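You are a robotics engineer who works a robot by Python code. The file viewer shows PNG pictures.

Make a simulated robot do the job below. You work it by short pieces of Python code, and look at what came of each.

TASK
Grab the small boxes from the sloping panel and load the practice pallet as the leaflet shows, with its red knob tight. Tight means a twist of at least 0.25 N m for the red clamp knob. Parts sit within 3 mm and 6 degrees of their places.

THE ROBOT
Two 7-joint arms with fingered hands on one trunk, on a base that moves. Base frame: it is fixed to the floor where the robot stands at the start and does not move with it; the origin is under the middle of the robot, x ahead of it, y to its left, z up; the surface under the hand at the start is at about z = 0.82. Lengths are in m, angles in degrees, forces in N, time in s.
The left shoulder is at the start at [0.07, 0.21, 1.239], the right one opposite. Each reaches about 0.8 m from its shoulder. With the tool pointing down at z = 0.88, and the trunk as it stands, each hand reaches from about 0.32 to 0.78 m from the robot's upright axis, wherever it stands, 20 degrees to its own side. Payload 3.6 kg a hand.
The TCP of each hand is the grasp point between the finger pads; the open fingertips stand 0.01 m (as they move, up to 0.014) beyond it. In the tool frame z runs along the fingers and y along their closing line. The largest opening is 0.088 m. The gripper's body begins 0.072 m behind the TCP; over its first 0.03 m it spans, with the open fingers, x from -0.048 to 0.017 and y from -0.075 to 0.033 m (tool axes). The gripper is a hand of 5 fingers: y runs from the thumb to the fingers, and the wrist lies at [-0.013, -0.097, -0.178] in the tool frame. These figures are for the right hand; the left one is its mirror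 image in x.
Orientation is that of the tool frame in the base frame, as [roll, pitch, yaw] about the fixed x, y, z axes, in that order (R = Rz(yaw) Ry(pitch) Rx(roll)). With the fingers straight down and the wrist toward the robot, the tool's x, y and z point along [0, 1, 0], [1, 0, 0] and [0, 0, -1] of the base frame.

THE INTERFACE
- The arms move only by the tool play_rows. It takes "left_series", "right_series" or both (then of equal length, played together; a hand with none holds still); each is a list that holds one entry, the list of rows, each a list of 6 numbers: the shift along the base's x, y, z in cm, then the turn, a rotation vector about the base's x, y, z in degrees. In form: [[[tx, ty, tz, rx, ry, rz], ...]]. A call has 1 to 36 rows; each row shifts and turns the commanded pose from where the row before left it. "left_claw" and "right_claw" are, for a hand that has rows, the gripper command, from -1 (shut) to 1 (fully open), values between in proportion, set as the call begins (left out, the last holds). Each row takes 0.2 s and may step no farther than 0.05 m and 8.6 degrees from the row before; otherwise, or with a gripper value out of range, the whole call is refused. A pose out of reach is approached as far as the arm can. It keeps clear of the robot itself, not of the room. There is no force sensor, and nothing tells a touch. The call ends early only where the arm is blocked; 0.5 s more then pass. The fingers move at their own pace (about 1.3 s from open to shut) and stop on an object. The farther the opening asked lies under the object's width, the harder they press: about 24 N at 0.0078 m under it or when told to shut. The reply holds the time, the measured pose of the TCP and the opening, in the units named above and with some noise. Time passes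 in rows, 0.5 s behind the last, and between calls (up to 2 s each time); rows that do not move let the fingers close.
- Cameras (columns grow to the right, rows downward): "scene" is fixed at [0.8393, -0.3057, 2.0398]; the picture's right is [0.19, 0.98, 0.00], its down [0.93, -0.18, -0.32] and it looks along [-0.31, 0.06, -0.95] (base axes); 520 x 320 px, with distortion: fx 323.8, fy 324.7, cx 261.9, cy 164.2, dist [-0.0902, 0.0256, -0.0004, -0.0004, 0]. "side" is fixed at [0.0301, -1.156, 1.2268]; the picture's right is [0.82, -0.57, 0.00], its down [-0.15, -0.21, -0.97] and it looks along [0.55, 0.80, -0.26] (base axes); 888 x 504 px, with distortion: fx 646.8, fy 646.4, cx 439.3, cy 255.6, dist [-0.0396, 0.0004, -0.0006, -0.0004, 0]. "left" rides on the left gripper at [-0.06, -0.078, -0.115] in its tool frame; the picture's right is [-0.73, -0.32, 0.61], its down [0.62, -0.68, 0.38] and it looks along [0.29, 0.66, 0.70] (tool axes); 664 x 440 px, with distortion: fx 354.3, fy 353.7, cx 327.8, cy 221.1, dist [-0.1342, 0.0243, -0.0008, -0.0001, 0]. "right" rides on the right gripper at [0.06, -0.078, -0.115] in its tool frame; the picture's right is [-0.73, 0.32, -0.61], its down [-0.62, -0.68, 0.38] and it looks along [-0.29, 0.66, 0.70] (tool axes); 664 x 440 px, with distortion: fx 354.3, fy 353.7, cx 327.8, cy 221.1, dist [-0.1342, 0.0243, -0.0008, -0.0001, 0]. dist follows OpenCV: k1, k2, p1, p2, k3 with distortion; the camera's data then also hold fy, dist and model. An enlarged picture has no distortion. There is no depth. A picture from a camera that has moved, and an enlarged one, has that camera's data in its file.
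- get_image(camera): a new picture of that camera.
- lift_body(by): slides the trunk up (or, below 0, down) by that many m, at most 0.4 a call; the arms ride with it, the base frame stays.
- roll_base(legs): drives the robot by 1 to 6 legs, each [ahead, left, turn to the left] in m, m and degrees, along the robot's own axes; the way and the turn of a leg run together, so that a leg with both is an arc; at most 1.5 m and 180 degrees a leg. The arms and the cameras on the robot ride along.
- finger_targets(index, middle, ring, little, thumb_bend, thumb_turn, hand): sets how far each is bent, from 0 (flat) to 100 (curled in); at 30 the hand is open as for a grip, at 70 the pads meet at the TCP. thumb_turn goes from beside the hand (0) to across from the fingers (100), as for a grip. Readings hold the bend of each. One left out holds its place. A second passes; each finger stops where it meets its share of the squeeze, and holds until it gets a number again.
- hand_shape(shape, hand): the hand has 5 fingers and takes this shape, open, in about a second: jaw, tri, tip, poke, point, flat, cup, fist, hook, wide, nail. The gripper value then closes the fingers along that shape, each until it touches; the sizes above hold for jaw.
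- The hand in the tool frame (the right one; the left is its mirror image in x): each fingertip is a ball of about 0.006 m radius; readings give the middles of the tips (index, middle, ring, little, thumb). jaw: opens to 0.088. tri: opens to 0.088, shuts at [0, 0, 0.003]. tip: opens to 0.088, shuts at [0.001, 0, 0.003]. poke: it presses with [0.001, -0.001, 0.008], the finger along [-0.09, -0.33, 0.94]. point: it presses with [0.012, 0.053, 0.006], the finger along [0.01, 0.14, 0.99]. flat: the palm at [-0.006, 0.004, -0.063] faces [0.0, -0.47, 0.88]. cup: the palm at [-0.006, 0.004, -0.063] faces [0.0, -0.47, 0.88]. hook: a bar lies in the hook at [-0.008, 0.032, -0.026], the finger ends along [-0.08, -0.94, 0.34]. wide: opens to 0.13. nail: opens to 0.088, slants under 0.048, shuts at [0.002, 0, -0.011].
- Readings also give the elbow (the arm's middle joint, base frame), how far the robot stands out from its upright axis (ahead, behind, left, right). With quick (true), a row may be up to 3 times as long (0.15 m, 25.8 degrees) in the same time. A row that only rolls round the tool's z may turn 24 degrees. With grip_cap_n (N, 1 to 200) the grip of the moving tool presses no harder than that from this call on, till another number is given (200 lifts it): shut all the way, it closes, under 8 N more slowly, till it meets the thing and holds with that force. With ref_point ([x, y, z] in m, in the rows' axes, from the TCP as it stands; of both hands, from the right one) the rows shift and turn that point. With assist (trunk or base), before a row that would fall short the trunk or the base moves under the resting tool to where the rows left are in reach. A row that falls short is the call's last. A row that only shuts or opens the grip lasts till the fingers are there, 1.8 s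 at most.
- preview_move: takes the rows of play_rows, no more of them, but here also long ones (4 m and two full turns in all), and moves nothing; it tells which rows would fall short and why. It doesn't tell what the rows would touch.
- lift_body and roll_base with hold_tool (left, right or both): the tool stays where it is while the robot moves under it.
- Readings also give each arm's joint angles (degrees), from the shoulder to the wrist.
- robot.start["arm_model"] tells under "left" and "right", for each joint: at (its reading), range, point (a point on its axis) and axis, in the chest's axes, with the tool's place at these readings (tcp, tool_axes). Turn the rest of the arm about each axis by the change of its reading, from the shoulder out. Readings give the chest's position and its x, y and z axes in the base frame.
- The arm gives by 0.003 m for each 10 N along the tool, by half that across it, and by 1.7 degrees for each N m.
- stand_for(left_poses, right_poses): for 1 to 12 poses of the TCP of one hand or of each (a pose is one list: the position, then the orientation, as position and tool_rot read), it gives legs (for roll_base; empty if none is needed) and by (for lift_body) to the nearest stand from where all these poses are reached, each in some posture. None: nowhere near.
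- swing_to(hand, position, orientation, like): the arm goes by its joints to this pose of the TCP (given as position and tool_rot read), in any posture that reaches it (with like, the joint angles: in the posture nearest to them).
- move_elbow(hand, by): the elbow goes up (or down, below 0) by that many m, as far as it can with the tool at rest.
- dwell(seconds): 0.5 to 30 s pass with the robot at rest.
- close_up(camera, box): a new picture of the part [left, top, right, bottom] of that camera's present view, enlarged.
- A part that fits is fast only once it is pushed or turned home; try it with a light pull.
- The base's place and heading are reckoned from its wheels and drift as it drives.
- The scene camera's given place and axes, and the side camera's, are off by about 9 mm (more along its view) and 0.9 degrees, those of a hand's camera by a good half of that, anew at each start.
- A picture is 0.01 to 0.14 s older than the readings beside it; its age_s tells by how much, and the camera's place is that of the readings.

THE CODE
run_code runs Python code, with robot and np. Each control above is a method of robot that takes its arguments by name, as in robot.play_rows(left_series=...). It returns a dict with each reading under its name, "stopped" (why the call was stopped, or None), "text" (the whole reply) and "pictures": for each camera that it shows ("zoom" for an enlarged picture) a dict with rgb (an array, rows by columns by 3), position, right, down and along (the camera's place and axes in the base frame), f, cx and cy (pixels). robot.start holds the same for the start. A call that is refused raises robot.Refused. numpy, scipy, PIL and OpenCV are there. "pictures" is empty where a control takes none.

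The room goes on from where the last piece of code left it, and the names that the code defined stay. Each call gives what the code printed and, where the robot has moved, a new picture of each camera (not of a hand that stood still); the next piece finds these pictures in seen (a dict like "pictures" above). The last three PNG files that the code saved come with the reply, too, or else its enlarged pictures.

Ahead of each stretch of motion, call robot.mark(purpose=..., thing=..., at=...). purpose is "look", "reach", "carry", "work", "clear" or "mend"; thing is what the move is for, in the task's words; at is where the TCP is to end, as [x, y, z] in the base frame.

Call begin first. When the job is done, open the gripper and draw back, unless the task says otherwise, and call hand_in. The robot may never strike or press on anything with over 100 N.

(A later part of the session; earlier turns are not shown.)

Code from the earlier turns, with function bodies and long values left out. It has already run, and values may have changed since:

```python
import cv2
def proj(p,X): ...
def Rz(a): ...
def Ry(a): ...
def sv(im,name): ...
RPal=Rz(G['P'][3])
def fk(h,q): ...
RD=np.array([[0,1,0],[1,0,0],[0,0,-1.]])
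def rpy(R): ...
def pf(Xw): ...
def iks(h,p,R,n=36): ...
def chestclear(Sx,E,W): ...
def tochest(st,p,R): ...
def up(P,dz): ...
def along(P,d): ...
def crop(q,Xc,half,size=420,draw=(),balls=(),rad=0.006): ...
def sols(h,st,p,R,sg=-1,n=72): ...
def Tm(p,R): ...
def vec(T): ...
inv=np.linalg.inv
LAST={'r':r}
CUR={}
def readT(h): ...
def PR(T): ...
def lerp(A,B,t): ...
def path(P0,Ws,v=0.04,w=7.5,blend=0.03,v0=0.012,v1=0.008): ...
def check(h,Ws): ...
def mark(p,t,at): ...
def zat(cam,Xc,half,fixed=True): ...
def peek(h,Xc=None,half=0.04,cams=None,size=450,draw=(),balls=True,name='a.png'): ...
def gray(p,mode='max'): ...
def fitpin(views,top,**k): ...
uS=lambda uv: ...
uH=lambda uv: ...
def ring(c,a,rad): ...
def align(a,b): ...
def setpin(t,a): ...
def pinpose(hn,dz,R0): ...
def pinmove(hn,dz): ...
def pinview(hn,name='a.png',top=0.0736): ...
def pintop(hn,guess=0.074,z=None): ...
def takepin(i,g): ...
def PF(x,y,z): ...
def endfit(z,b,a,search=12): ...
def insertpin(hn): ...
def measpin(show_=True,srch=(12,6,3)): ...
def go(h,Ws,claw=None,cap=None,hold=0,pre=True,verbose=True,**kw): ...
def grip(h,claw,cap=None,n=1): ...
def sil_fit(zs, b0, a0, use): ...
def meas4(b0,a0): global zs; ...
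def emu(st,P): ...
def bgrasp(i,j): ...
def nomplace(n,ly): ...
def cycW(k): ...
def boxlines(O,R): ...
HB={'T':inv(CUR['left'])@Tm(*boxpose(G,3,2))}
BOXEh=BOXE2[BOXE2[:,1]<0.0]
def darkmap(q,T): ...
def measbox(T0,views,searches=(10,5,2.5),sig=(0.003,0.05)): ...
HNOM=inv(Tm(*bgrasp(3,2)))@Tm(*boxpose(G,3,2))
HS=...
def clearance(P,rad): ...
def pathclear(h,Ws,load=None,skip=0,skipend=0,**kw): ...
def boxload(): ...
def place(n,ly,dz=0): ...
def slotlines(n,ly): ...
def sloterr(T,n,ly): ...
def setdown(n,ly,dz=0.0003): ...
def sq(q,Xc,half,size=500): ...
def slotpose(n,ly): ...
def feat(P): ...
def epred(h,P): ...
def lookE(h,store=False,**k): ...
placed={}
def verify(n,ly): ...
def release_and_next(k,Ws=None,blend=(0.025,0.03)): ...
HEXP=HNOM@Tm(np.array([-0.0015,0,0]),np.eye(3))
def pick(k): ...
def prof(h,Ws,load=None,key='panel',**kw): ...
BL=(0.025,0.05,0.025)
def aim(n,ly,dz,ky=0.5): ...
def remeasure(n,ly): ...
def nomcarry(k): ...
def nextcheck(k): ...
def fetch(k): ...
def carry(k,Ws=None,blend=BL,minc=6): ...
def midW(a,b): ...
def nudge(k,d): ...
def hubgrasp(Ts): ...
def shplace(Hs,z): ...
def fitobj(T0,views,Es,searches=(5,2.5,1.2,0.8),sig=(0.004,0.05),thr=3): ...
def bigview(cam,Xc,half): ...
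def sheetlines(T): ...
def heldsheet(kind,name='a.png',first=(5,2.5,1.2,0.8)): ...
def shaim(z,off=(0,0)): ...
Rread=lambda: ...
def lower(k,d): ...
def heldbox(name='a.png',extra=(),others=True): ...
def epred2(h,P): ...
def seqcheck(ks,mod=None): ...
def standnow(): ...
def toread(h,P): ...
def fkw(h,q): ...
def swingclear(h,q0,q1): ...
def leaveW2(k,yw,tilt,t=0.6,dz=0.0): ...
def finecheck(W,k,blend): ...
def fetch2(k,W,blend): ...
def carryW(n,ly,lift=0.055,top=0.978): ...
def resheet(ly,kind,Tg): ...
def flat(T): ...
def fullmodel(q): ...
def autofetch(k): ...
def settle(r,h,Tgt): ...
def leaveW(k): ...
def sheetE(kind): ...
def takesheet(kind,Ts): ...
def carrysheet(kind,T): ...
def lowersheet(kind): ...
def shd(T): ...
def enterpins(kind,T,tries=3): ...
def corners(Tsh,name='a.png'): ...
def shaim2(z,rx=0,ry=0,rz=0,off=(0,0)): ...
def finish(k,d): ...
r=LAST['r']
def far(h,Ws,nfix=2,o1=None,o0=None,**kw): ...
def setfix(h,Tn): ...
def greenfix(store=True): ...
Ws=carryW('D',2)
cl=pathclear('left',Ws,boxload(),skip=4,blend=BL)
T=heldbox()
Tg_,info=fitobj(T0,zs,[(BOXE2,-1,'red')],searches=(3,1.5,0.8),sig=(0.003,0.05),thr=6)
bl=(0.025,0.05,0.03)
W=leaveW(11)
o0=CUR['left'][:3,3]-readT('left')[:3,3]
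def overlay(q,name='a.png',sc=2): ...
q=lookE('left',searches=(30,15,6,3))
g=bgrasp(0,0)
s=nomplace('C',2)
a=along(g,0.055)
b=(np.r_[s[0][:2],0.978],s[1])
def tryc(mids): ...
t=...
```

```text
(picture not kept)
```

```python
AM=robot.start['arm_model']
st=standnow(); print(st)
def listsol(h,P,n=36):
    p,R=toread(h,P)
    for sg in(1,-1):
        so=[s for s in iks(h,*tochest(st,p,R),n=n) if s[1][5]*sg>0]
        for s in so: print(sg,np.round(s[1]).astype(int).tolist(),'mg',round(s[0]),'elbow',np.round(s[2]+[0,0,st[3]],2),'chest',round(chestclear(AM[h]['Pn'][1],s[2],s[3]),3))
print('pregrasp'); listsol('left',PR(CUR['left']))
print('lifted'); listsol('left',a)
print('C'); listsol('left',s)
```

```text
(0.1079, -0.3828, 7.8, 1.318)
pregrasp
1 [62, 62, -133, 124, 138, 74, -55] mg 7 elbow [0.2  0.47 1.22] chest 0.187
1 [73, 55, -147, 124, 141, 80, -48] mg 0 elbow [0.24 0.45 1.24] chest 0.187
1 [-27, -22, 24, 124, -138, 42, 123] mg 1 elbow [-0.04  0.11  1.05] chest 0.002
1 [-30, -13, 18, 124, -142, 36, 134] mg 10 elbow [-0.06  0.15  1.04] chest 0.024
1 [-32, -5, 13, 124, -149, 31, 147] mg 15 elbow [-0.07  0.19  1.04] chest 0.049
1 [-34, 3, 7, 124, -159, 27, 164] mg 5 elbow [-0.08  0.23  1.05] chest 0.074
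1 [-34, 29, -8, 124, 159, 27, -135] mg 5 elbow [-0.06  0.36  1.08] chest 0.149
1 [-32, 38, -14, 124, 149, 31, -118] mg 15 elbow [-0.04  0.39  1.09] chest 0.17
1 [-28, 46, -21, 124, 142, 36, -105] mg 20 elbow [-0.01  0.42  1.11] chest 0.187
1 [-22, 54, -31, 124, 138, 42, -94] mg 20 elbow [0.02 0.45 1.13] chest 0.187
1 [-13, 60, -44, 124, 135, 49, -85] mg 20 elbow [0.05 0.47 1.15] chest 0.187
1 [167, 119, 136, 124, 135, 49, -85] mg 3 elbow [0.05 0.47 1.15] chest 0.187
1 [3, 66, -63, 124, 135, 55, -77] mg 20 elbow [0.09 0.48 1.17] chest 0.187
1 [24, 68, -88, 124, 135, 61, -69] mg 20 elbow [0.13 0.48 1.19] chest 0.187
1 [46, 66, -113, 124, 136, 68, -62] mg 13 elbow [0.17 0.48 1.21] chest 0.187
-1 [62, 62, -133, 124, -42, -74, 125] mg 7 elbow [0.2  0.47 1.22] chest 0.187
-1 [73, 55, -147, 124, -39, -80, 132] mg 0 elbow [0.24 0.45 1.24] chest 0.187
-1 [-27, -22, 24, 124, 42, -42, -57] mg 1 elbow [-0.04  0.11  1.05] chest 0.002
-1 [-30, -13, 18, 124, 38, -36, -46] mg 10 elbow [-0.06  0.15  1.04] chest 0.024
-1 [-32, -5, 13, 124, 31, -31, -33] mg 18 elbow [-0.07  0.19  1.04] chest 0.049
-1 [-34, 3, 7, 124, 21, -27, -16] mg 20 elbow [-0.08  0.23  1.05] chest 0.074
-1 [-35, 12, 3, 124, 8, -25, 4] mg 20 elbow [-0.08  0.28  1.05] chest 0.1
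-1 [-35, 21, -3, 124, -8, -25, 25] mg 20 elbow [-0.07  0.32  1.06] chest 0.125
-1 [-34, 29, -8, 124, -21, -27, 45] mg 20 elbow [-0.06  0.36  1.08] chest 0.149
-1 [-32, 38, -14, 124, -31, -31, 62] mg 20 elbow [-0.04  0.39  1.09] chest 0.17
-1 [-28, 46, -21, 124, -38, -36, 75] mg 20 elbow [-0.01  0.42  1.11] chest 0.187
-1 [-22, 54, -31, 124, -42, -42, 86] mg 20 elbow [0.02 0.45 1.13] chest 0.187
-1 [-13, 60, -44, 124, -45, -49, 95] mg 20 elbow [0.05 0.47 1.15] chest 0.187
-1 [167, 119, 136, 124, -45, -49, 95] mg 3 elbow [0.05 0.47 1.15] chest 0.187
-1 [3, 66, -63, 124, -45, -55, 103] mg 20 elbow [0.09 0.48 1.17] chest 0.187
-1 [24, 68, -88, 124, -45, -61, 111] mg 20 elbow [0.13 0.48 1.19] chest 0.187
-1 [46, 66, -113, 124, -44, -68, 118] mg 13 elbow [0.17 0.48 1.21] chest 0.187
lifted
1 [69, 62, -140, 130, 139, 77, -55] mg 4 elbow [0.21 0.47 1.24] chest 0.167
1 [-30, -21, 22, 130, -140, 43, 128] mg 2 elbow [-0.05  0.11  1.05] chest 0.003
1 [-33, -12, 17, 130, -145, 37, 140] mg 11 elbow [-0.07  0.15  1.05] chest 0.027
1 [-35, -4, 12, 130, -152, 32, 153] mg 12 elbow [-0.09  0.2   1.05] chest 0.053
1 [-37, 5, 7, 130, -163, 29, 170] mg 1 elbow [-0.09  0.24  1.06] chest 0.079
1 [-36, 31, -7, 130, 158, 30, -132] mg 6 elbow [-0.07  0.37  1.09] chest 0.155
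1 [-35, 40, -13, 130, 148, 35, -117] mg 14 elbow [-0.04  0.4   1.1 ] chest 0.167
1 [-31, 49, -20, 130, 142, 40, -104] mg 14 elbow [-0.02  0.43  1.12] chest 0.167
1 [-25, 57, -30, 130, 138, 46, -94] mg 14 elbow [0.01 0.46 1.14] chest 0.167
1 [-14, 64, -44, 130, 136, 52, -85] mg 14 elbow [0.05 0.48 1.16] chest 0.167
1 [166, 116, 136, 130, 136, 52, -85] mg 4 elbow [0.05 0.48 1.16] chest 0.167
1 [4, 69, -65, 130, 136, 58, -77] mg 14 elbow [0.09 0.49 1.18] chest 0.167
1 [29, 71, -93, 130, 136, 65, -69] mg 14 elbow [0.13 0.49 1.2 ] chest 0.167
1 [53, 68, -121, 130, 137, 71, -62] mg 10 elbow [0.17 0.49 1.22] chest 0.167
-1 [69, 62, -140, 130, -41, -77, 125] mg 4 elbow [0.21 0.47 1.24] chest 0.167
-1 [-30, -21, 22, 130, 40, -43, -52] mg 2 elbow [-0.05  0.11  1.05] chest 0.003
-1 [-33, -12, 17, 130, 35, -37, -40] mg 11 elbow [-0.07  0.15  1.05] chest 0.027
-1 [-35, -4, 12, 130, 28, -32, -27] mg 14 elbow [-0.09  0.2   1.05] chest 0.053
-1 [-37, 5, 7, 130, 17, -29, -10] mg 14 elbow [-0.09  0.24  1.06] chest 0.079
-1 [-37, 14, 2, 130, 4, -27, 9] mg 14 elbow [-0.09  0.29  1.06] chest 0.106
-1 [-37, 23, -2, 130, -10, -28, 30] mg 14 elbow [-0.08  0.33  1.07] chest 0.132
-1 [-36, 31, -7, 130, -22, -30, 48] mg 14 elbow [-0.07  0.37  1.09] chest 0.155
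-1 [-35, 40, -13, 130, -32, -35, 63] mg 14 elbow [-0.04  0.4   1.1 ] chest 0.167
-1 [-31, 49, -20, 130, -38, -40, 76] mg 14 elbow [-0.02  0.43  1.12] chest 0.167
-1 [-25, 57, -30, 130, -42, -46, 86] mg 14 elbow [0.01 0.46 1.14] chest 0.167
-1 [-14, 64, -44, 130, -44, -52, 95] mg 14 elbow [0.05 0.48 1.16] chest 0.167
-1 [166, 116, 136, 130, -44, -52, 95] mg 4 elbow [0.05 0.48 1.16] chest 0.167
-1 [4, 69, -65, 130, -44, -58, 103] mg 14 elbow [0.09 0.49 1.18] chest 0.167
-1 [29, 71, -93, 130, -44, -65, 111] mg 14 elbow [0.13 0.49 1.2 ] chest 0.167
-1 [53, 68, -121, 130, -43, -71, 118] mg 10 elbow [0.17 0.49 1.22] chest 0.167
C
1 [68, 1, -105, 65, -145, 58, -94] mg 19 elbow [0.35 0.19 1.2 ] chest 0.108
1 [73, 0, -114, 65, -139, 55, -89] mg 23 elbow [0.36 0.18 1.22] chest 0.11
1 [78, -3, -122, 65, -134, 51, -84] mg 20 elbow [0.36 0.17 1.24] chest 0.111
1 [82, -6, -131, 65, -129, 47, -79] mg 16 elbow [0.36 0.16 1.26] chest 0.109
1 [86, -10, -139, 65, -124, 43, -74] mg 8 elbow [0.36 0.14 1.28] chest 0.107
1 [89, -14, -146, 65, -119, 38, -70] mg 1 elbow [0.36 0.12 1.29] chest 0.104
1 [26, -21, -22, 65, 155, 63, -151] mg 2 elbow [0.21 0.09 1.07] chest 0.015
1 [28, -16, -30, 65, 161, 65, -145] mg 3 elbow [0.23 0.11 1.07] chest 0.023
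1 [53, 2, -79, 65, -162, 66, -110] mg 2 elbow [0.32 0.19 1.14] chest 0.091
1 [58, 3, -88, 65, -156, 64, -105] mg 8 elbow [0.33 0.2  1.16] chest 0.099
1 [63, 2, -97, 65, -150, 61, -99] mg 14 elbow [0.34 0.19 1.18] chest 0.105
-1 [68, 1, -105, 65, 35, -58, 86] mg 23 elbow [0.35 0.19 1.2 ] chest 0.108
-1 [73, 0, -114, 65, 41, -55, 91] mg 23 elbow [0.36 0.18 1.22] chest 0.11
-1 [78, -3, -122, 65, 46, -51, 96] mg 20 elbow [0.36 0.17 1.24] chest 0.111
-1 [82, -6, -131, 65, 51, -47, 101] mg 16 elbow [0.36 0.16 1.26] chest 0.109
-1 [86, -10, -139, 65, 56, -43, 106] mg 8 elbow [0.36 0.14 1.28] chest 0.107
-1 [89, -14, -146, 65, 61, -38, 110] mg 1 elbow [0.36 0.12 1.29] chest 0.104
-1 [26, -21, -22, 65, -25, -63, 29] mg 2 elbow [0.21 0.09 1.07] chest 0.015
-1 [28, -16, -30, 65, -19, -65, 35] mg 7 elbow [0.23 0.11 1.07] chest 0.023
-1 [31, -12, -38, 65, -13, -67, 40] mg 11 elbow [0.24 0.13 1.08] chest 0.034
-1 [34, -8, -46, 65, -7, -68, 46] mg 13 elbow [0.25 0.15 1.08] chest 0.047
-1 [38, -4, -54, 65, 0, -68, 52] mg 13 elbow [0.27 0.16 1.09] chest 0.059
-1 [43, -2, -62, 65, 6, -68, 58] mg 13 elbow [0.29 0.18 1.1 ] chest 0.071
-1 [48, 1, -71, 65, 12, -67, 64] mg 14 elbow [0.3  0.19 1.12] chest 0.082
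-1 [53, 2, -79, 65, 18, -66, 70] mg 15 elbow [0.32 0.19 1.14] chest 0.091
-1 [58, 3, -88, 65, 24, -64, 75] mg 17 elbow [0.33 0.2  1.16] chest 0.099
-1 [63, 2, -97, 65, 30, -61, 81] mg 20 elbow [0.34 0.19 1.18] chest 0.105
at 334 s; pictures: none, as the robot has not moved
```

```python
def nearest(h,P,qref,n=120):
    p,R=toread(h,P); so=iks(h,*tochest(standnow(),p,R),n=n)
    return min(so,key=lambda s:np.abs(s[1]-qref).sum())[1]
def swingtrace(h,q0,q1,load=None):
    Hs=HS*([1,1,1,1] if h=='left' else [-1,1,1,1]); Hs=Hs if load is None else np.vstack([Hs,load])
    for t in np.linspace(0,1,11):
        q=np.array(q0)*(1-t)+np.array(q1)*t; p,R,Ps=fkw(h,q); p=p+[0.003,-0.008,0.002]
        W=np.vstack([Hs[:,:3]@R.T+p]+[Ps[3]+(Ps[5]-Ps[3])*u for u in(0,.33,.66)]); rad=np.r_[Hs[:,3],.07,.06,.055]
        Pc_=fk(h,q)[2]
        print(round(t,1),np.round(pf(p)*1000).astype(int),'z axis',np.round(R[:,2],2),{k_:int(v_*1000) for k_,v_ in clearance(W,rad).items()},round(chestclear(Pc_[1],Pc_[3],Pc_[5]),3))
qn=np.array(LAST['r']['left_joint angles'])
a=along(g,0.07); q0=nearest('left',a,qn); b=(np.r_[s[0][:2],0.985],s[1]); q1=nearest('left',b,np.array([68,1,-105,65,35,-58,86]))
print(q0.round(),q1.round()); swingtrace('left',q0,q1)
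```

```text
[ -37.   -3.   12.  133. -154.   34.  156.] [  78.    5. -103.   77.   42.  -66.   86.]
0.0 [-145  254   96] z axis [ 0.47  0.04 -0.88] {'panel': 60, 'stud': 263, 'pins': 129, 'leaf': 412} 0.056
0.1 [-65 153 170] z axis [ 0.72 -0.27 -0.64] {'panel': 88, 'stud': 171, 'pins': 70, 'leaf': 331} 0.056
0.2 [-21  72 253] z axis [ 0.8  -0.5  -0.34] {'panel': 162, 'stud': 146, 'pins': 131, 'leaf': 300} 0.058
0.3 [ -1   6 320] z axis [ 0.75 -0.66 -0.1 ] {'panel': 179, 'stud': 196, 'pins': 133, 'leaf': 289} 0.058
0.4 [  9 -57 360] z axis [ 0.65 -0.76  0.01] {'panel': 182, 'stud': 191, 'pins': 138, 'leaf': 282} 0.056
0.5 [  14 -121  367] z axis [ 0.55 -0.84 -0.02] {'panel': 171, 'stud': 196, 'pins': 143, 'leaf': 274} 0.053
0.6 [  14 -178  340] z axis [ 0.44 -0.88 -0.19] {'panel': 160, 'stud': 203, 'pins': 139, 'leaf': 257} 0.063
0.7 [  15 -210  283] z axis [ 0.34 -0.83 -0.44] {'panel': 171, 'stud': 199, 'pins': 147, 'leaf': 228} 0.08
0.8 [  25 -198  213] z axis [ 0.24 -0.65 -0.72] {'panel': 194, 'stud': 181, 'pins': 143, 'leaf': 188} 0.098
0.9 [  46 -137  155] z axis [ 0.14 -0.34 -0.93] {'panel': 217, 'stud': 133, 'pins': 72, 'leaf': 143} 0.113
1.0 [ 72 -39 133] z axis [ 0. -0. -1.] {'panel': 176, 'stud': 59, 'pins': 76, 'leaf': 113} 0.123
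at 334 s; pictures: none, as the robot has not moved
```

```python
a=along(g,0.055); b=(np.r_[s[0][:2],0.978],s[1]); res=[]
def tryc(mids,bl_=0.04):
    Pl=path(g,[a]+mids+[b,up(s,0.008)],blend=[0.02]+[bl_]*len(mids)+[0.03],v=0.045,v0=0.008)
    if len(Pl)>33: return len(Pl),'long'
    t=check('left',[g]+Pl+[s,up(s,0.09)])
    return len(Pl),t[:60]+' | '+t[t.find('('):t.find('(')+60]
for tilt in (50,60,70):
    for yw in (-30,-15,0,15):
        for dp in ([0.03,-0.03,0.05],[0.08,-0.08,0.08]):
            m=(a[0]+dp,Rz(yw)@RPal@Ry(-tilt)@RD)
            print(tilt,yw,dp,tryc([m]))
sv(np.zeros((8,8,3),np.uint8),'a.png')
```

```text
50 -30 [0.03, -0.03, 0.05] (19, "left hand would fall short: row 13, 14, 15, 16, 17, 18, 19,  | (row 13: the arm would meet the robot's body; short by 0.039")
50 -30 [0.08, -0.08, 0.08] (20, "left hand would fall short: row 13, 14, 15, 16, 17, 18, 19,  | (row 13: the arm would meet the robot's body; short by 0.025")
50 -15 [0.03, -0.03, 0.05] (18, "left hand would fall short: row 11, 12, 13, 14, 15, 16, 17,  | (row 11: the arm would meet the robot's body; short by 0.037")
50 -15 [0.08, -0.08, 0.08] (18, "left hand would fall short: row 10, 11, 12, 13, 14, 15, 16,  | (row 10: the arm would meet the robot's body; short by 0.016")
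50 0 [0.03, -0.03, 0.05] (17, "left hand would fall short: row 9, 10, 11, 12, 13, 14, 15, 1 | (row 9: the arm would meet the robot's body; short by 0.038 ")
50 0 [0.08, -0.08, 0.08] (17, "left hand would fall short: row 8, 9, 10, 11, 12, 13, 14, 15 | (row 8: the arm would meet the robot's body; short by 0.04 m")
50 15 [0.03, -0.03, 0.05] (18, "left hand would fall short: row 7, 8, 9, 10, 11, 12, 13, 14, | (row 7: the arm would meet the robot's body; short by 0.016 ")
50 15 [0.08, -0.08, 0.08] (18, "left hand would fall short: row 6, 7, 8, 9, 10, 11, 12, 13,  | (row 6: the arm would meet the robot's body; short by 0.02 m")
60 -30 [0.03, -0.03, 0.05] (21, "left hand would fall short: row 14, 15, 16, 17, 18, 19, 20,  | (row 14: the arm would meet the robot's body; short by 0.01 ")
60 -30 [0.08, -0.08, 0.08] (21, "left hand would fall short: row 14, 15, 16, 17, 18, 19, 20,  | (row 14: the arm would meet the robot's body; short by 0.022")
60 -15 [0.03, -0.03, 0.05] (20, "left hand would fall short: row 12, 13, 14, 15, 16, 17, 18,  | (row 12: the arm would meet the robot's body; short by 0.006")
60 -15 [0.08, -0.08, 0.08] (20, "left hand would fall short: row 12, 13, 14, 15, 16, 17, 18,  | (row 12: the arm would meet the robot's body; short by 0.023")
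60 0 [0.03, -0.03, 0.05] (19, "left hand would fall short: row 10, 11, 12, 13, 14, 15, 16,  | (row 10: the arm would meet the robot's body; short by 0.01 ")
60 0 [0.08, -0.08, 0.08] (19, "left hand would fall short: row 9, 10, 11, 12, 13, 14, 15, 1 | (row 9: the arm would meet the robot's body; short by 0.008 ")
60 15 [0.03, -0.03, 0.05] (20, "left hand would fall short: row 8 (row 8: the arm would meet | (row 8: the arm would meet the robot's body; short by 0.005 ")
60 15 [0.08, -0.08, 0.08] (20, "left hand would fall short: row 6, 7, 8, 9, 10, 11, 12, 13,  | (row 6: the arm would meet the robot's body; short by 0.003 ")
70 -30 [0.03, -0.03, 0.05] (24, 'every row is in reach | h')
70 -30 [0.08, -0.08, 0.08] (24, "left hand would fall short: row 16, 17, 18, 19, 20, 21, 22,  | (row 16: the arm would meet the robot's body; short by 0.01 ")
70 -15 [0.03, -0.03, 0.05] (22, "left hand would fall short: row 14, 15, 16, 17, 18, 19, 20,  | (row 14: the arm would meet the robot's body; short by 0.015")
70 -15 [0.08, -0.08, 0.08] (22, "left hand would fall short: row 13, 14, 15, 16, 17, 18, 19,  | (row 13: the arm would meet the robot's body; short by 0.003")
70 0 [0.03, -0.03, 0.05] (22, "left hand would fall short: row 13, 14, 15, 16, 17, 18, 19,  | (row 13: the arm would meet the robot's body; short by 0.031")
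70 0 [0.08, -0.08, 0.08] (22, "left hand would fall short: row 12 (row 12: the arm would me | (row 12: the arm would meet the robot's body; short by 0.016")
70 15 [0.03, -0.03, 0.05] (22, "left hand would fall short: row 12 (row 12: the arm would me | (row 12: the arm would meet the robot's body; short by 0.027")
70 15 [0.08, -0.08, 0.08] (22, "left hand would fall short: row 7, 8, 9, 10, 11, 12, 13, 14, | (row 7: the arm would meet the robot's body; short by 0.004 ")
at 334 s; pictures: scene, side, a.png
```

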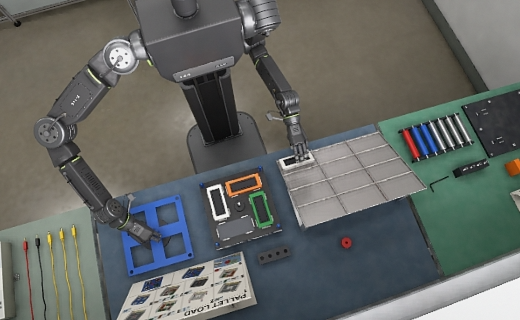

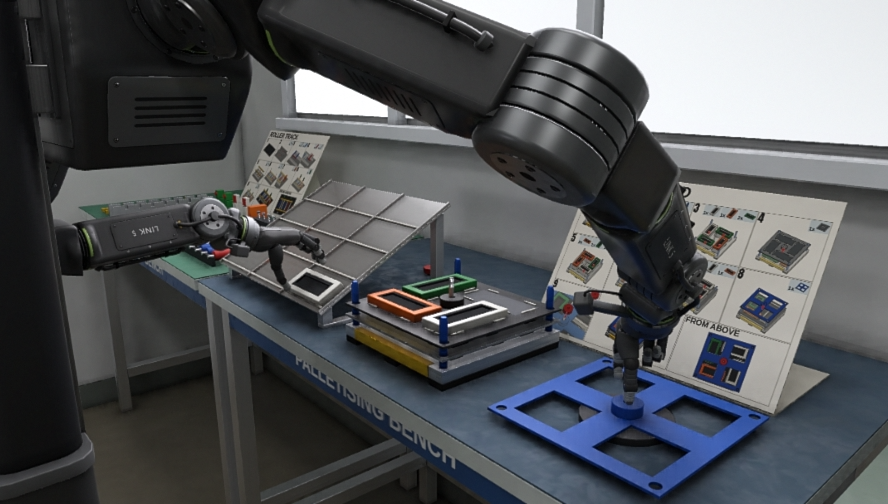

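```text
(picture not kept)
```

```python
def tryc(mids,bl_=0.04,**kw):
    Pl=path(g,[a]+mids+[b,up(s,0.008)],blend=[0.02]+[bl_]*len(mids)+[0.03],v=0.045,v0=0.008,**kw)
    if len(Pl)>33: return len(Pl),'long'
    t=check('left',[g]+Pl+[s,up(s,0.09)])
    return len(Pl),'OK' if 'every' in t else t[t.find('('):t.find('(')+50]
Rt=lambda yw,tilt:Rz(yw)@RPal@Ry(-tilt)@RD
for t1 in (52,60):
  for y1 in (-15,-25):
    for t2 in (55,65):
      for y2 in (0,12):
        for dp2 in ([0.07,-0.07,0.07],[0.12,-0.10,0.09]):
            print(t1,y1,t2,y2,dp2,tryc([(a[0]+[0.03,-0.02,0.05],Rt(y1,t1)),(a[0]+dp2,Rt(y2,t2))],0.03))
sv(np.zeros((8,8,3),np.uint8),'a.png')
```

```text
52 -15 55 0 [0.07, -0.07, 0.07] (20, "(row 11: the arm would meet the robot's body; shor")
52 -15 55 0 [0.12, -0.1, 0.09] (21, "(row 11: the arm would meet the robot's body; shor")
52 -15 55 12 [0.07, -0.07, 0.07] (22, 'OK')
52 -15 55 12 [0.12, -0.1, 0.09] (22, "(row 11: the arm would meet the robot's body; shor")
52 -15 65 0 [0.07, -0.07, 0.07] (22, "(row 12: the arm would meet the robot's body; shor")
52 -15 65 0 [0.12, -0.1, 0.09] (22, "(row 12: the arm would meet the robot's body; shor")
52 -15 65 12 [0.07, -0.07, 0.07] (23, "(row 13: the arm would meet the robot's body; shor")
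52 -15 65 12 [0.12, -0.1, 0.09] (23, "(row 12: the arm would meet the robot's body; shor")
52 -25 55 0 [0.07, -0.07, 0.07] (22, "(row 13: the arm would meet the robot's body; shor")
52 -25 55 0 [0.12, -0.1, 0.09] (22, "(row 12: the arm would meet the robot's body; shor")
52 -25 55 12 [0.07, -0.07, 0.07] (24, "(row 14: the arm would meet the robot's body; shor")
52 -25 55 12 [0.12, -0.1, 0.09] (24, "(row 13: the arm would meet the robot's body; shor")
52 -25 65 0 [0.07, -0.07, 0.07] (24, "(row 14: the arm would meet the robot's body; shor")
52 -25 65 0 [0.12, -0.1, 0.09] (24, "(row 14: the arm would meet the robot's body; shor")
52 -25 65 12 [0.07, -0.07, 0.07] (25, 'OK')
52 -25 65 12 [0.12, -0.1, 0.09] (25, "(row 14: the arm would meet the robot's body; shor")
60 -15 55 0 [0.07, -0.07, 0.07] (21, "(row 12: the arm would meet the robot's body; shor")
60 -15 55 0 [0.12, -0.1, 0.09] (22, "(row 12: the arm would meet the robot's body; shor")
60 -15 55 12 [0.07, -0.07, 0.07] (23, "(row 13: the arm would meet the robot's body; shor")
60 -15 55 12 [0.12, -0.1, 0.09] (23, "(row 12: the arm would meet the robot's body; shor")
60 -15 65 0 [0.07, -0.07, 0.07] (22, "(row 13: the arm would meet the robot's body; shor")
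60 -15 65 0 [0.12, -0.1, 0.09] (23, "(row 13: the arm would meet the robot's body; shor")
60 -15 65 12 [0.07, -0.07, 0.07] (24, "(row 14: the arm would meet the robot's body; shor")
60 -15 65 12 [0.12, -0.1, 0.09] (24, "(row 13: the arm would meet the robot's body; shor")
60 -25 55 0 [0.07, -0.07, 0.07] (23, "(row 14: the arm would meet the robot's body; shor")
60 -25 55 0 [0.12, -0.1, 0.09] (23, "(row 13: the arm would meet the robot's body; shor")
60 -25 55 12 [0.07, -0.07, 0.07] (24, "(row 14: the arm would meet the robot's body; shor")
60 -25 55 12 [0.12, -0.1, 0.09] (24, "(row 13: the arm would meet the robot's body; shor")
60 -25 65 0 [0.07, -0.07, 0.07] (24, "(row 14: the arm would meet the robot's body; shor")
60 -25 65 0 [0.12, -0.1, 0.09] (24, "(row 14: the arm would meet the robot's body; shor")
60 -25 65 12 [0.07, -0.07, 0.07] (26, 'OK')
60 -25 65 12 [0.12, -0.1, 0.09] (26, "(row 15: the arm would meet the robot's body; shor")
at 334 s; pictures: scene, side, a.png
```

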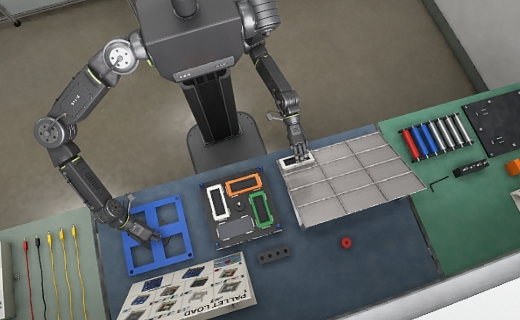

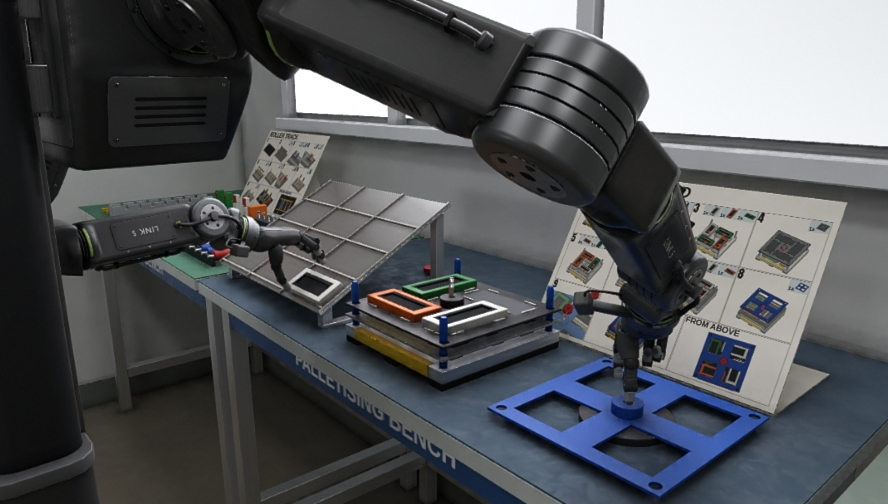

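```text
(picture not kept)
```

```python
HB['T']=HEXP.copy(); load=boxload()
def swingeval(h,q0,q1,load=None):
    Hs=HS*([1,1,1,1] if h=='left' else [-1,1,1,1]); Hs=Hs if load is None else np.vstack([Hs,load]); res={}; P=[]; cc=9
    for t in np.linspace(0,1,15):
        q=np.array(q0)*(1-t)+np.array(q1)*t; p,R,Ps=fkw(h,q); p=p+[0.003,-0.008,0.002]; P.append(p)
        W=np.vstack([Hs[:,:3]@R.T+p]+[Ps[3]+(Ps[5]-Ps[3])*u for u in(0,.33,.66)]); rad=np.r_[Hs[:,3],.07,.06,.055]
        for k_,v_ in clearance(W,rad).items(): res[k_]=min(res.get(k_,9),v_)
        Pc_=fk(h,q)[2]; cc=min(cc,chestclear(Pc_[1],Pc_[3],Pc_[5]))
    P=np.array(P); u=P[-1]-P[0]; L=np.linalg.norm(u); u/=L; d=P-P[0]; tt=(d@u).clip(0,L)
    return np.linalg.norm(d-tt[:,None]*u,axis=1).max(),np.linalg.norm(np.diff(P,axis=0),axis=1).sum(),min(res.values()),cc
out=[]
for lift_t in (28,40,48):
  a2=(along(g,0.055)[0]+np.array([0.01,-0.01,0.02])*(lift_t>28),Rt(0,lift_t)); q0=nearest('left',a2,qn,72)
  for pm in [(-0.09,0.17,0.15),(-0.05,0.12,0.16),(0,0.05,0.16)]:
    for tilt in (15,30,45):
        P=(PF(*pm),Rt(0,tilt)); p,R=toread('left',P)
        for so in sols('left',standnow(),p,R,-1,36):
            if so[0]<12: continue
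            dev,L,cl,cc=swingeval('left',q0,so[1],load)
            out.append((L+np.linalg.norm(P[0]-b[0])+0.002*(lift_t-28)+0.001*tilt,lift_t,pm,tilt,np.round(so[1]).astype(int).tolist(),round(dev,3),round(cl,3),round(cc,3)))
out=[o for o in out if o[6]>0.03 and o[7]>0.05]; out.sort(key=lambda o:o[0])
for o in out[:25]: print(round(o[0],3),*o[1:])
```

```text
0.463 48 (-0.09, 0.17, 0.15) 45 [-32, -1, -8, 130, -16, -17, 11] 0.029 0.046 0.057
0.467 48 (0, 0.05, 0.16) 45 [-5, 2, -34, 112, -54, -40, 50] 0.049 0.046 0.064
0.467 40 (0, 0.05, 0.16) 45 [-5, 2, -34, 112, -54, -40, 50] 0.064 0.049 0.064
0.468 48 (-0.09, 0.17, 0.15) 45 [-31, 8, -13, 130, -37, -21, 37] 0.033 0.046 0.084
0.469 48 (-0.05, 0.12, 0.16) 45 [-20, 4, -21, 125, -42, -29, 37] 0.042 0.046 0.07
0.473 40 (-0.09, 0.17, 0.15) 45 [-32, -1, -8, 130, -16, -17, 11] 0.046 0.049 0.057
0.473 40 (-0.05, 0.12, 0.16) 45 [-20, 4, -21, 125, -42, -29, 37] 0.057 0.05 0.067
0.477 40 (-0.09, 0.17, 0.15) 45 [-31, 8, -13, 130, -37, -21, 37] 0.045 0.049 0.068
0.478 48 (0, 0.05, 0.16) 45 [0, 9, -40, 112, -54, -47, 58] 0.059 0.046 0.081
0.479 48 (-0.09, 0.17, 0.15) 45 [-28, 17, -18, 130, -48, -27, 53] 0.039 0.046 0.09
0.48 48 (-0.05, 0.12, 0.16) 45 [-17, 12, -27, 125, -48, -35, 49] 0.051 0.046 0.09
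0.483 40 (0, 0.05, 0.16) 45 [0, 9, -40, 112, -54, -47, 58] 0.075 0.049 0.068
0.487 28 (0, 0.05, 0.16) 45 [-5, 2, -34, 112, -54, -40, 50] 0.079 0.038 0.064
0.487 40 (-0.05, 0.12, 0.16) 45 [-17, 12, -27, 125, -48, -35, 49] 0.064 0.05 0.068
0.49 40 (-0.09, 0.17, 0.15) 45 [-28, 17, -18, 130, -48, -27, 53] 0.049 0.049 0.068
0.492 48 (0, 0.05, 0.16) 45 [6, 15, -47, 112, -53, -53, 64] 0.07 0.046 0.09
0.496 48 (-0.05, 0.12, 0.16) 45 [-12, 19, -33, 125, -51, -42, 58] 0.059 0.046 0.09
0.496 48 (-0.09, 0.17, 0.15) 45 [-25, 25, -24, 130, -54, -35, 65] 0.045 0.046 0.09
0.498 48 (0, 0.05, 0.16) 30 [1, 0, -33, 116, -33, -58, 33] 0.088 0.046 0.058
0.499 28 (-0.05, 0.12, 0.16) 45 [-20, 4, -21, 125, -42, -29, 37] 0.068 0.041 0.066
0.502 40 (0, 0.05, 0.16) 30 [1, 0, -33, 116, -33, -58, 33] 0.104 0.05 0.058
0.504 40 (0, 0.05, 0.16) 45 [6, 15, -47, 112, -53, -53, 64] 0.086 0.049 0.068
0.507 40 (-0.05, 0.12, 0.16) 45 [-12, 19, -33, 125, -51, -42, 58] 0.072 0.05 0.068
0.508 28 (0, 0.05, 0.16) 45 [0, 9, -40, 112, -54, -47, 58] 0.09 0.041 0.066
0.508 48 (0, 0.05, 0.16) 30 [6, 7, -39, 116, -32, -63, 41] 0.097 0.046 0.076
at 334 s; pictures: none, as the robot has not moved
```

```python
mark('reach','white box',g[0]); pick(11)
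mark('carry','white box',place('C',2)[0])
go('left',[along(g,0.06)],v=0.02,v0=0.008,v1=0.012)
Pm=(PF(0,0.05,0.16),Rt(0,45)); q1=nearest('left',Pm,np.array([6,15,-47,112,-53,-53,64]),72); q0=np.array(LAST['r']['left_joint angles'])
ev=swingeval('left',q0,q1,boxload()); print(q0,q1.round(),ev); assert ev[2]>0.03 and ev[0]<0.13
z=zat('left',(CUR['left']@HB['T'])[:3,3]+(CUR['left']@HB['T'])[:3,:3]@[0,-0.025,0],0.046); z['E']=BOXEh
T1,info=measbox(CUR['left']@HB['T'],[z]); print('in hand',np.round(vec(inv(HNOM)@inv(CUR['left'])@T1),1),info); assert info[0][0]>25
HB['T']=inv(CUR['left'])@T1
p,R=toread('left',Pm)
r=robot.swing_to(hand='left',position=[float(x) for x in p],orientation=[float(x) for x in rpy(R)],like=[float(x) for x in q1])
print(r['time'],r['stopped'],r['left_joint angles'],r['left_width'],r['left_elbow']); print(settle(r,'left',Tm(*Pm)))
sv(np.zeros((8,8,3),np.uint8),'a.png')
```

```text
go left 4 rows t 335.4 stop None err mm [ 2.  -0.5 -2.2] [ 0.1 -0.1  0.2] w 0.0663 q [-30, -1, 8, 117, -153, 25, 154]
grip left t 337.3 w 0.0486 tips [[-4.2, 31.2, 2.7], [9.4, 31.9, 3.5], [22.6, 31.9, 0.4], [35.1, 27.3, -10.5], [0.2, -31.7, 1.6]]
go left 5 rows t 338.9 stop None err mm [ 0.1  0.6 -0.3] [ 0.1 -0.2  0.2] w 0.0491 q [-36, -1, 10, 131, -156, 32, 160]
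[ -36.    -1.     9.8  130.8 -156.5   31.5  159.6] [  6.  15. -47. 112. -53. -53.  64.] (np.float64(0.1059788013586392), np.float64(0.3735530404758034), np.float64(0.049023295120331586), np.float64(0.06100913157932164))
in hand [-0.2  0.8 -3.4 -0.4  8.1  2. ] [(49, 49)]
Traceback (most recent call last):
  File "code154", line 10, in <module>
    r=robot.swing_to(hand='left',position=[float(x) for x in p],orientation=[float(x) for x in rpy(R)],like=[float(x) for x in q1])
Refused: it found no way there; nothing moved
at 339 s; pictures: scene, left, side, 1902_zoom.png
```

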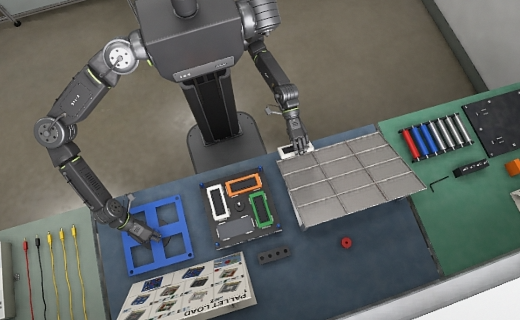

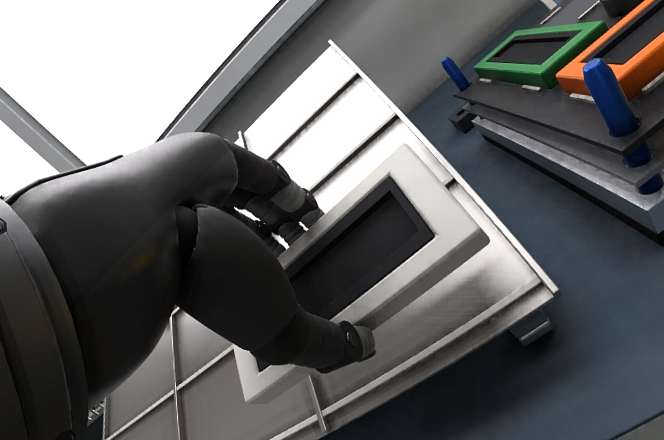

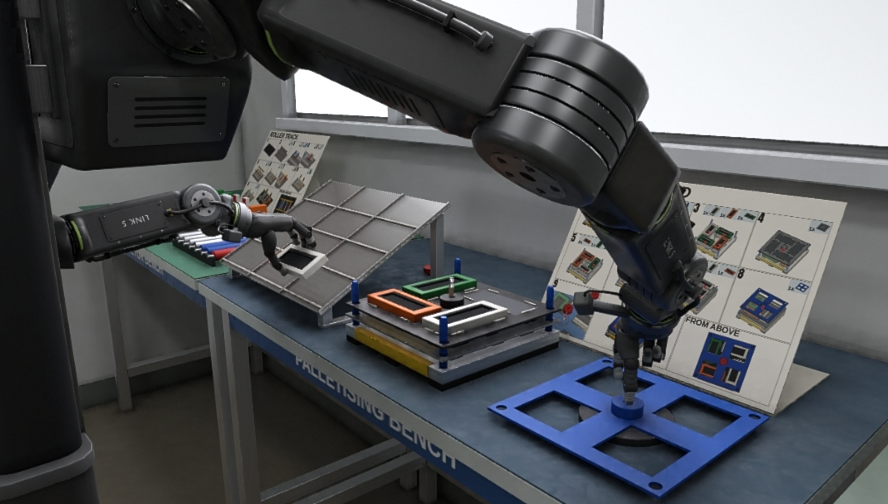

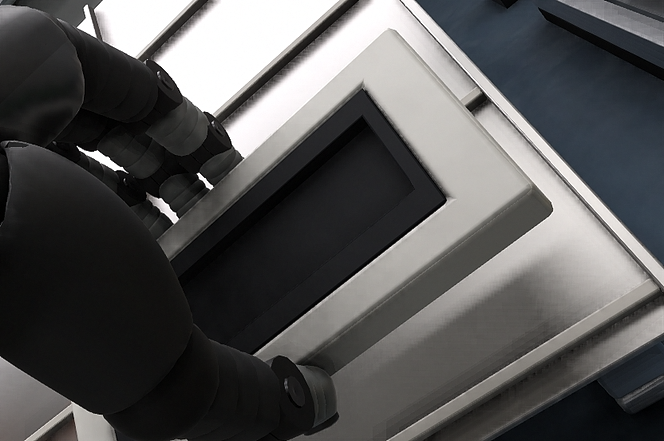

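```python
q0=np.array(LAST['r']['left_joint angles']); out=[]
for pm in [(-0.12,0.22,0.15),(-0.09,0.17,0.16),(-0.05,0.12,0.17),(0,0.05,0.17)]:
    for tilt in (30,45,55):
      for yw in (0,-15):
        P=(PF(*pm),Rt(yw,tilt)); p,R=toread('left',P)
        for so in sols('left',standnow(),p,R,-1,36):
            if so[0]<10 or so[1][1]<25: continue
            dev,L,cl,cc=swingeval('left',q0,so[1],boxload())
            out.append((L+np.linalg.norm(P[0]-b[0])+0.001*tilt-0.001*so[1][1],pm,tilt,yw,so[1],round(dev,3),round(cl,3),round(cc,3),P))
out=[o for o in out if o[6]>0.035 and o[7]>0.055 and o[5]<0.13]; out.sort(key=lambda o:o[0]); print(len(out))
done=None
for o in out[:14]:
    p,R=toread('left',o[8]); print(o[1:4],o[4].round(),o[5:8],end=' ')
    try:
        r=robot.swing_to(hand='left',position=[float(x) for x in p],orientation=[float(x) for x in rpy(R)],like=[float(x) for x in o[4]]); done=o; break
    except robot.Refused as e: print(e)
if done: print(r['time'],r['stopped'],r['left_joint angles'],r['left_width'],r['left_elbow']); print(settle(r,'left',Tm(*done[8])))
sv(np.zeros((8,8,3),np.uint8),'a.png')
```

```text
50
((-0.12, 0.22, 0.15), 55, -15) [ -37.   38.   -9.  125. -119.  -16.  142.] (np.float64(0.013), np.float64(0.049), np.float64(0.061)) 340.7 None [-36.5, 39.0, -10.4, 125.5, -114.2, -17.0, 138.6] 0.0507 [0.0028, 0.0101, 1.1058]
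(array([-0.0012, -0.0001,  0.0002]), array([ 0.0173,  0.0985, -0.2422]))
at 341 s; pictures: scene, left, side, a.png
```

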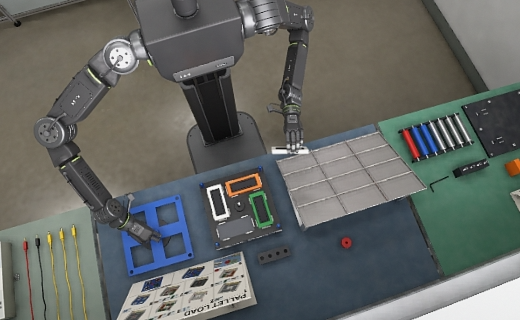

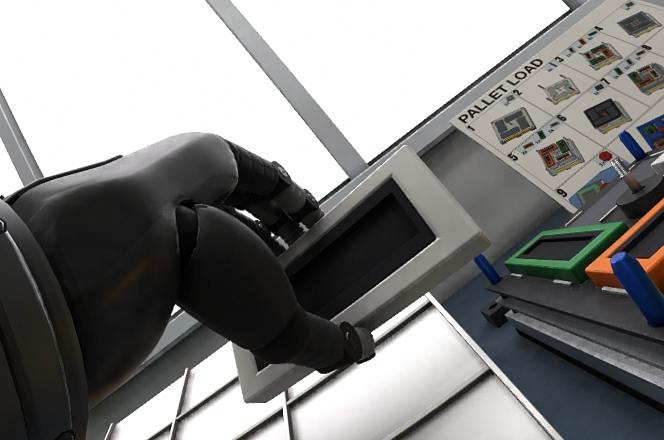

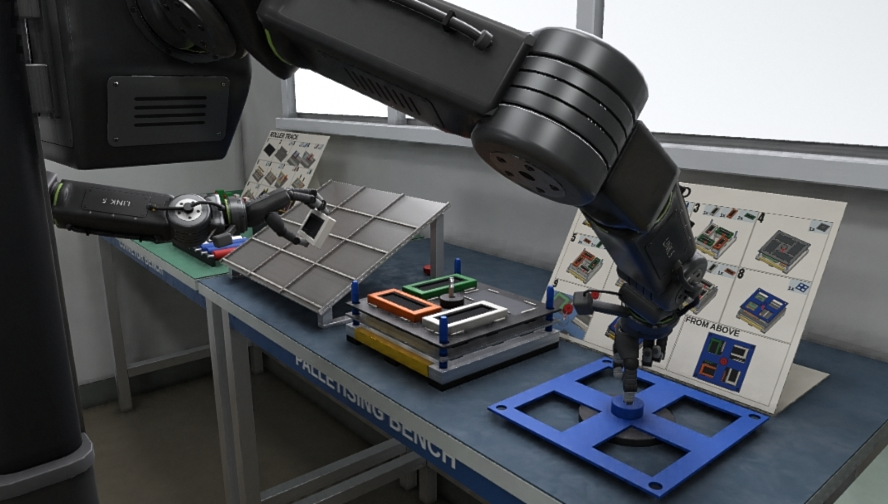

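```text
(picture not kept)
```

```python
sC=place('C',2,0.009); b=(np.r_[sC[0][:2],0.985],sC[1]); c=PR(CUR['left']); good=None
for mids in [[],[(PF(-0.04,0.11,0.15),Rt(0,38))],[(PF(-0.06,0.14,0.15),Rt(5,45))]]:
    W=mids+[b,sC]; bl_=[0.05]*len(mids)+[0.03]
    Pl=path(c,W,blend=bl_,v=0.045,v0=0.012); t=check('left',Pl+[up(sC,-0.01),up(sC,0.09)]); cl=pathclear('left',W,boxload(),blend=bl_); print(len(Pl),t[:150],cl)
    if 'every' in t and min(cl.values())>=10: good=(W,bl_); break
far('left',good[0],blend=good[1],v=0.045,v0=0.012,o0=(0.005,-0.0083,0.0025),o1=(0.003,-0.007,0.0015))
q=lookE('left',searches=(24,12,6,3)); overlay(q,'b.png'); T=heldbox(); d=sloterr(T,'C',2)
```

```text
13 every row is in reach {'panel': 47, 'stud': 31, 'pins': 13, 'leaf': 82}
go left 13 rows t 344.1 stop None err mm [-1.4  1.1  0.1] [ 0.1 -0.3 -0.2] w 0.0501 q [37, -1, -58, 73, -7, -66, 56]
far resid [ 0.3 -0.5  1.1]
look left (52, 69) shift [-0.14 -0.65  1.38 -0.17  0.11 -0.25] sd [0.08 0.09 0.05]
in hand [-1.1 -0.4 -2.3 -0.5  9.4  1.3] [(21, 46), (24, 28), (53, 70)]
Traceback (most recent call last):
  File "code156", line 7, in <module>
    q=lookE('left',searches=(24,12,6,3)); overlay(q,'b.png'); T=heldbox(); d=sloterr(T,'C',2)
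                                                                ~~~~~~~^^
  File "code97", line 8, in heldbox
    assert info[0][0]>25 and np.abs(vec(inv(T1)@T)[:3]).max()<2.5
           ^^^^^^^^^^^^^^^^^^^^^^^^^^^^^^^^^^^^^^^^^^^^^^^^^^^^^^
AssertionError
at 344 s; pictures: scene, left, side, b.png, a.png
```

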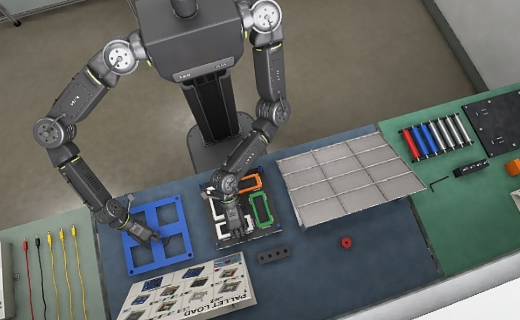

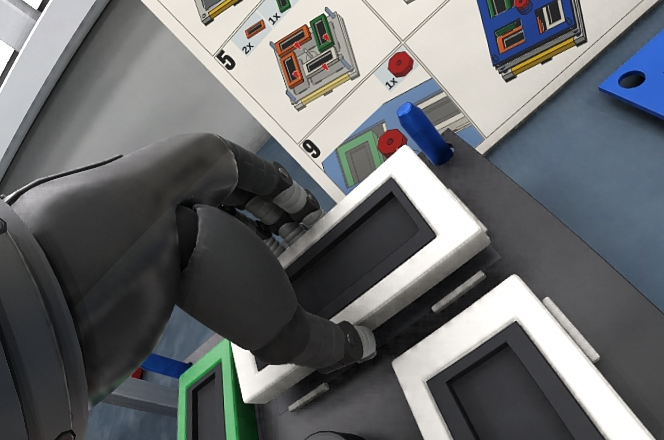

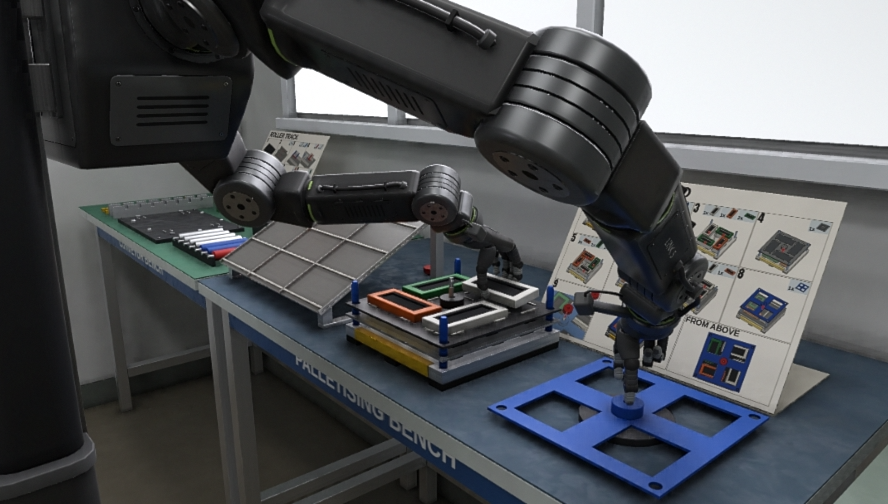

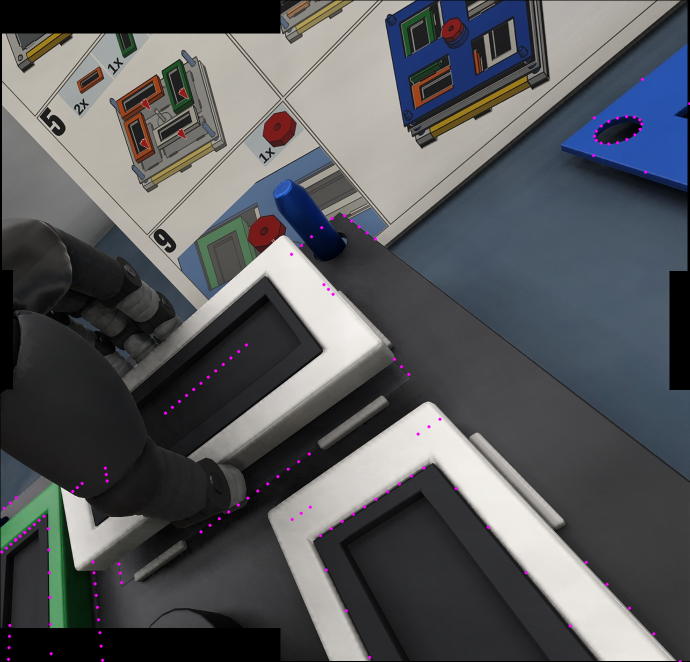

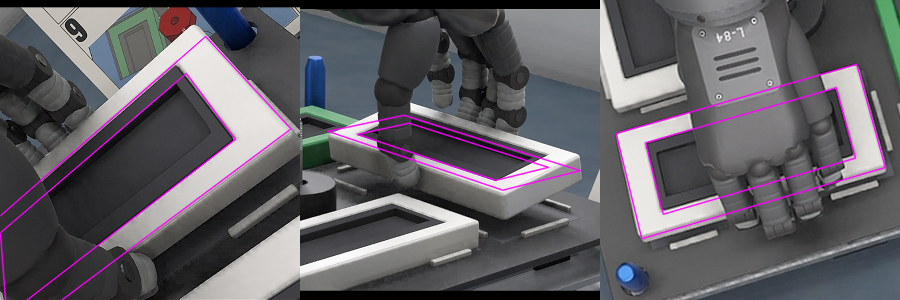

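```python
T0=CUR['left']@HEXP@Tm([0,0,0.002],np.eye(3))
z=zat('left',T0[:3,3]+T0[:3,:3]@[0,-0.025,0],0.046); z['E']=BOXEh
zs=[z,zat('side',T0[:3,3],0.07),zat('scene',T0[:3,3],0.07)]
T,info=measbox(T0,zs,searches=(8,5,2.5)); HB['T']=inv(CUR['left'])@T; print('in hand',np.round(vec(inv(HNOM)@HB['T']),1),info); d=sloterr(T,'C',2)
sv(np.hstack([crop(zz,T[:3,3]+T[:3,:3]@[0,-0.025*(k==0),0],0.05 if k==0 else 0.075,450,draw=boxlines(*PR(T))[:2]) for k,zz in enumerate(zs)]),'a.png')
tips=np.array(LAST['r']['left_fingertips'])@CUR['left'][:3,:3].T+CUR['left'][:3,3]; print((tips-T[:3,3])@T[:3,:3]*1000)
```

```text
in hand [-0.7 -0.1  0.5 -0.8 -0.7  1.3] [(49, 49), (68, 80), (56, 68)]
box vs slot (across, along, up | rx ry rz) [-1.27 -1.53 14.18 -0.62 -8.69 -0.98]
[[ 31.1584  -8.3863  -6.7982]
 [ 30.9199   6.9047  -5.292 ]
 [ 32.5728  21.0349  -2.424 ]
 [ 28.8646  32.4796   8.5746]
 [-31.8878  -1.6854  -4.8463]]
at 344 s; pictures: a.png
```

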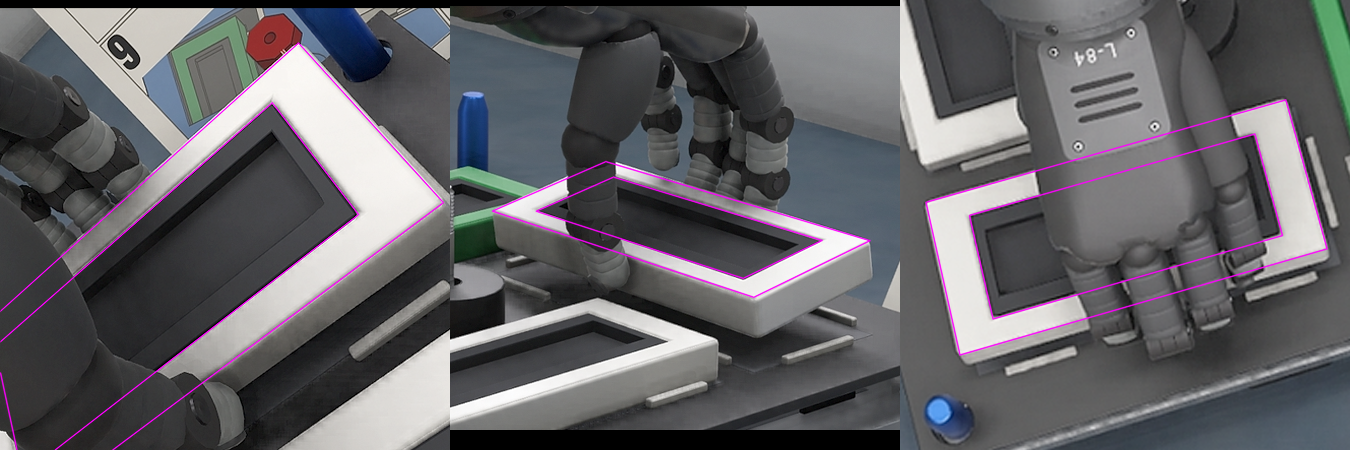

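```python
go('left',[aim('C',2,0.008,0.85),aim('C',2,0.0042,1.0)],v=0.004,v0=0.003,v1=0.002,w=3,blend=0.002); d=remeasure('C',2)
if max(abs(d[0]),abs(d[1]))+abs(d[5])*0.9>1.9 or d[2]>5.5:
    go('left',[aim('C',2,0.0034)],v=0.003,v0=0.003,v1=0.002,w=1); d=remeasure('C',2)
d,ok=finish(11,d)
```

```text
go left 5 rows t 345.7 stop None err mm [ 0.5 -0.6 -0.6] [0.2 0.1 0. ] w 0.0493 q [44, -2, -63, 65, 8, -69, 57]
in hand [-1.   0.7  1.  -1.6 -0.3  0.2] [(42, 49), (62, 73), (63, 66)]
box vs slot (across, along, up | rx ry rz) [-0.24  0.46  3.62 -0.45  0.52 -0.99]
in hand [-1.3 -0.   3.3 -1.8  0.8  1.1] [(39, 49), (57, 63), (58, 65)]
box vs slot (across, along, up | rx ry rz) [-0.37 -0.84  2.63 -0.64  1.63  0.67]
NOT SEATED
at 347 s; pictures: scene, left, side, a.png
```

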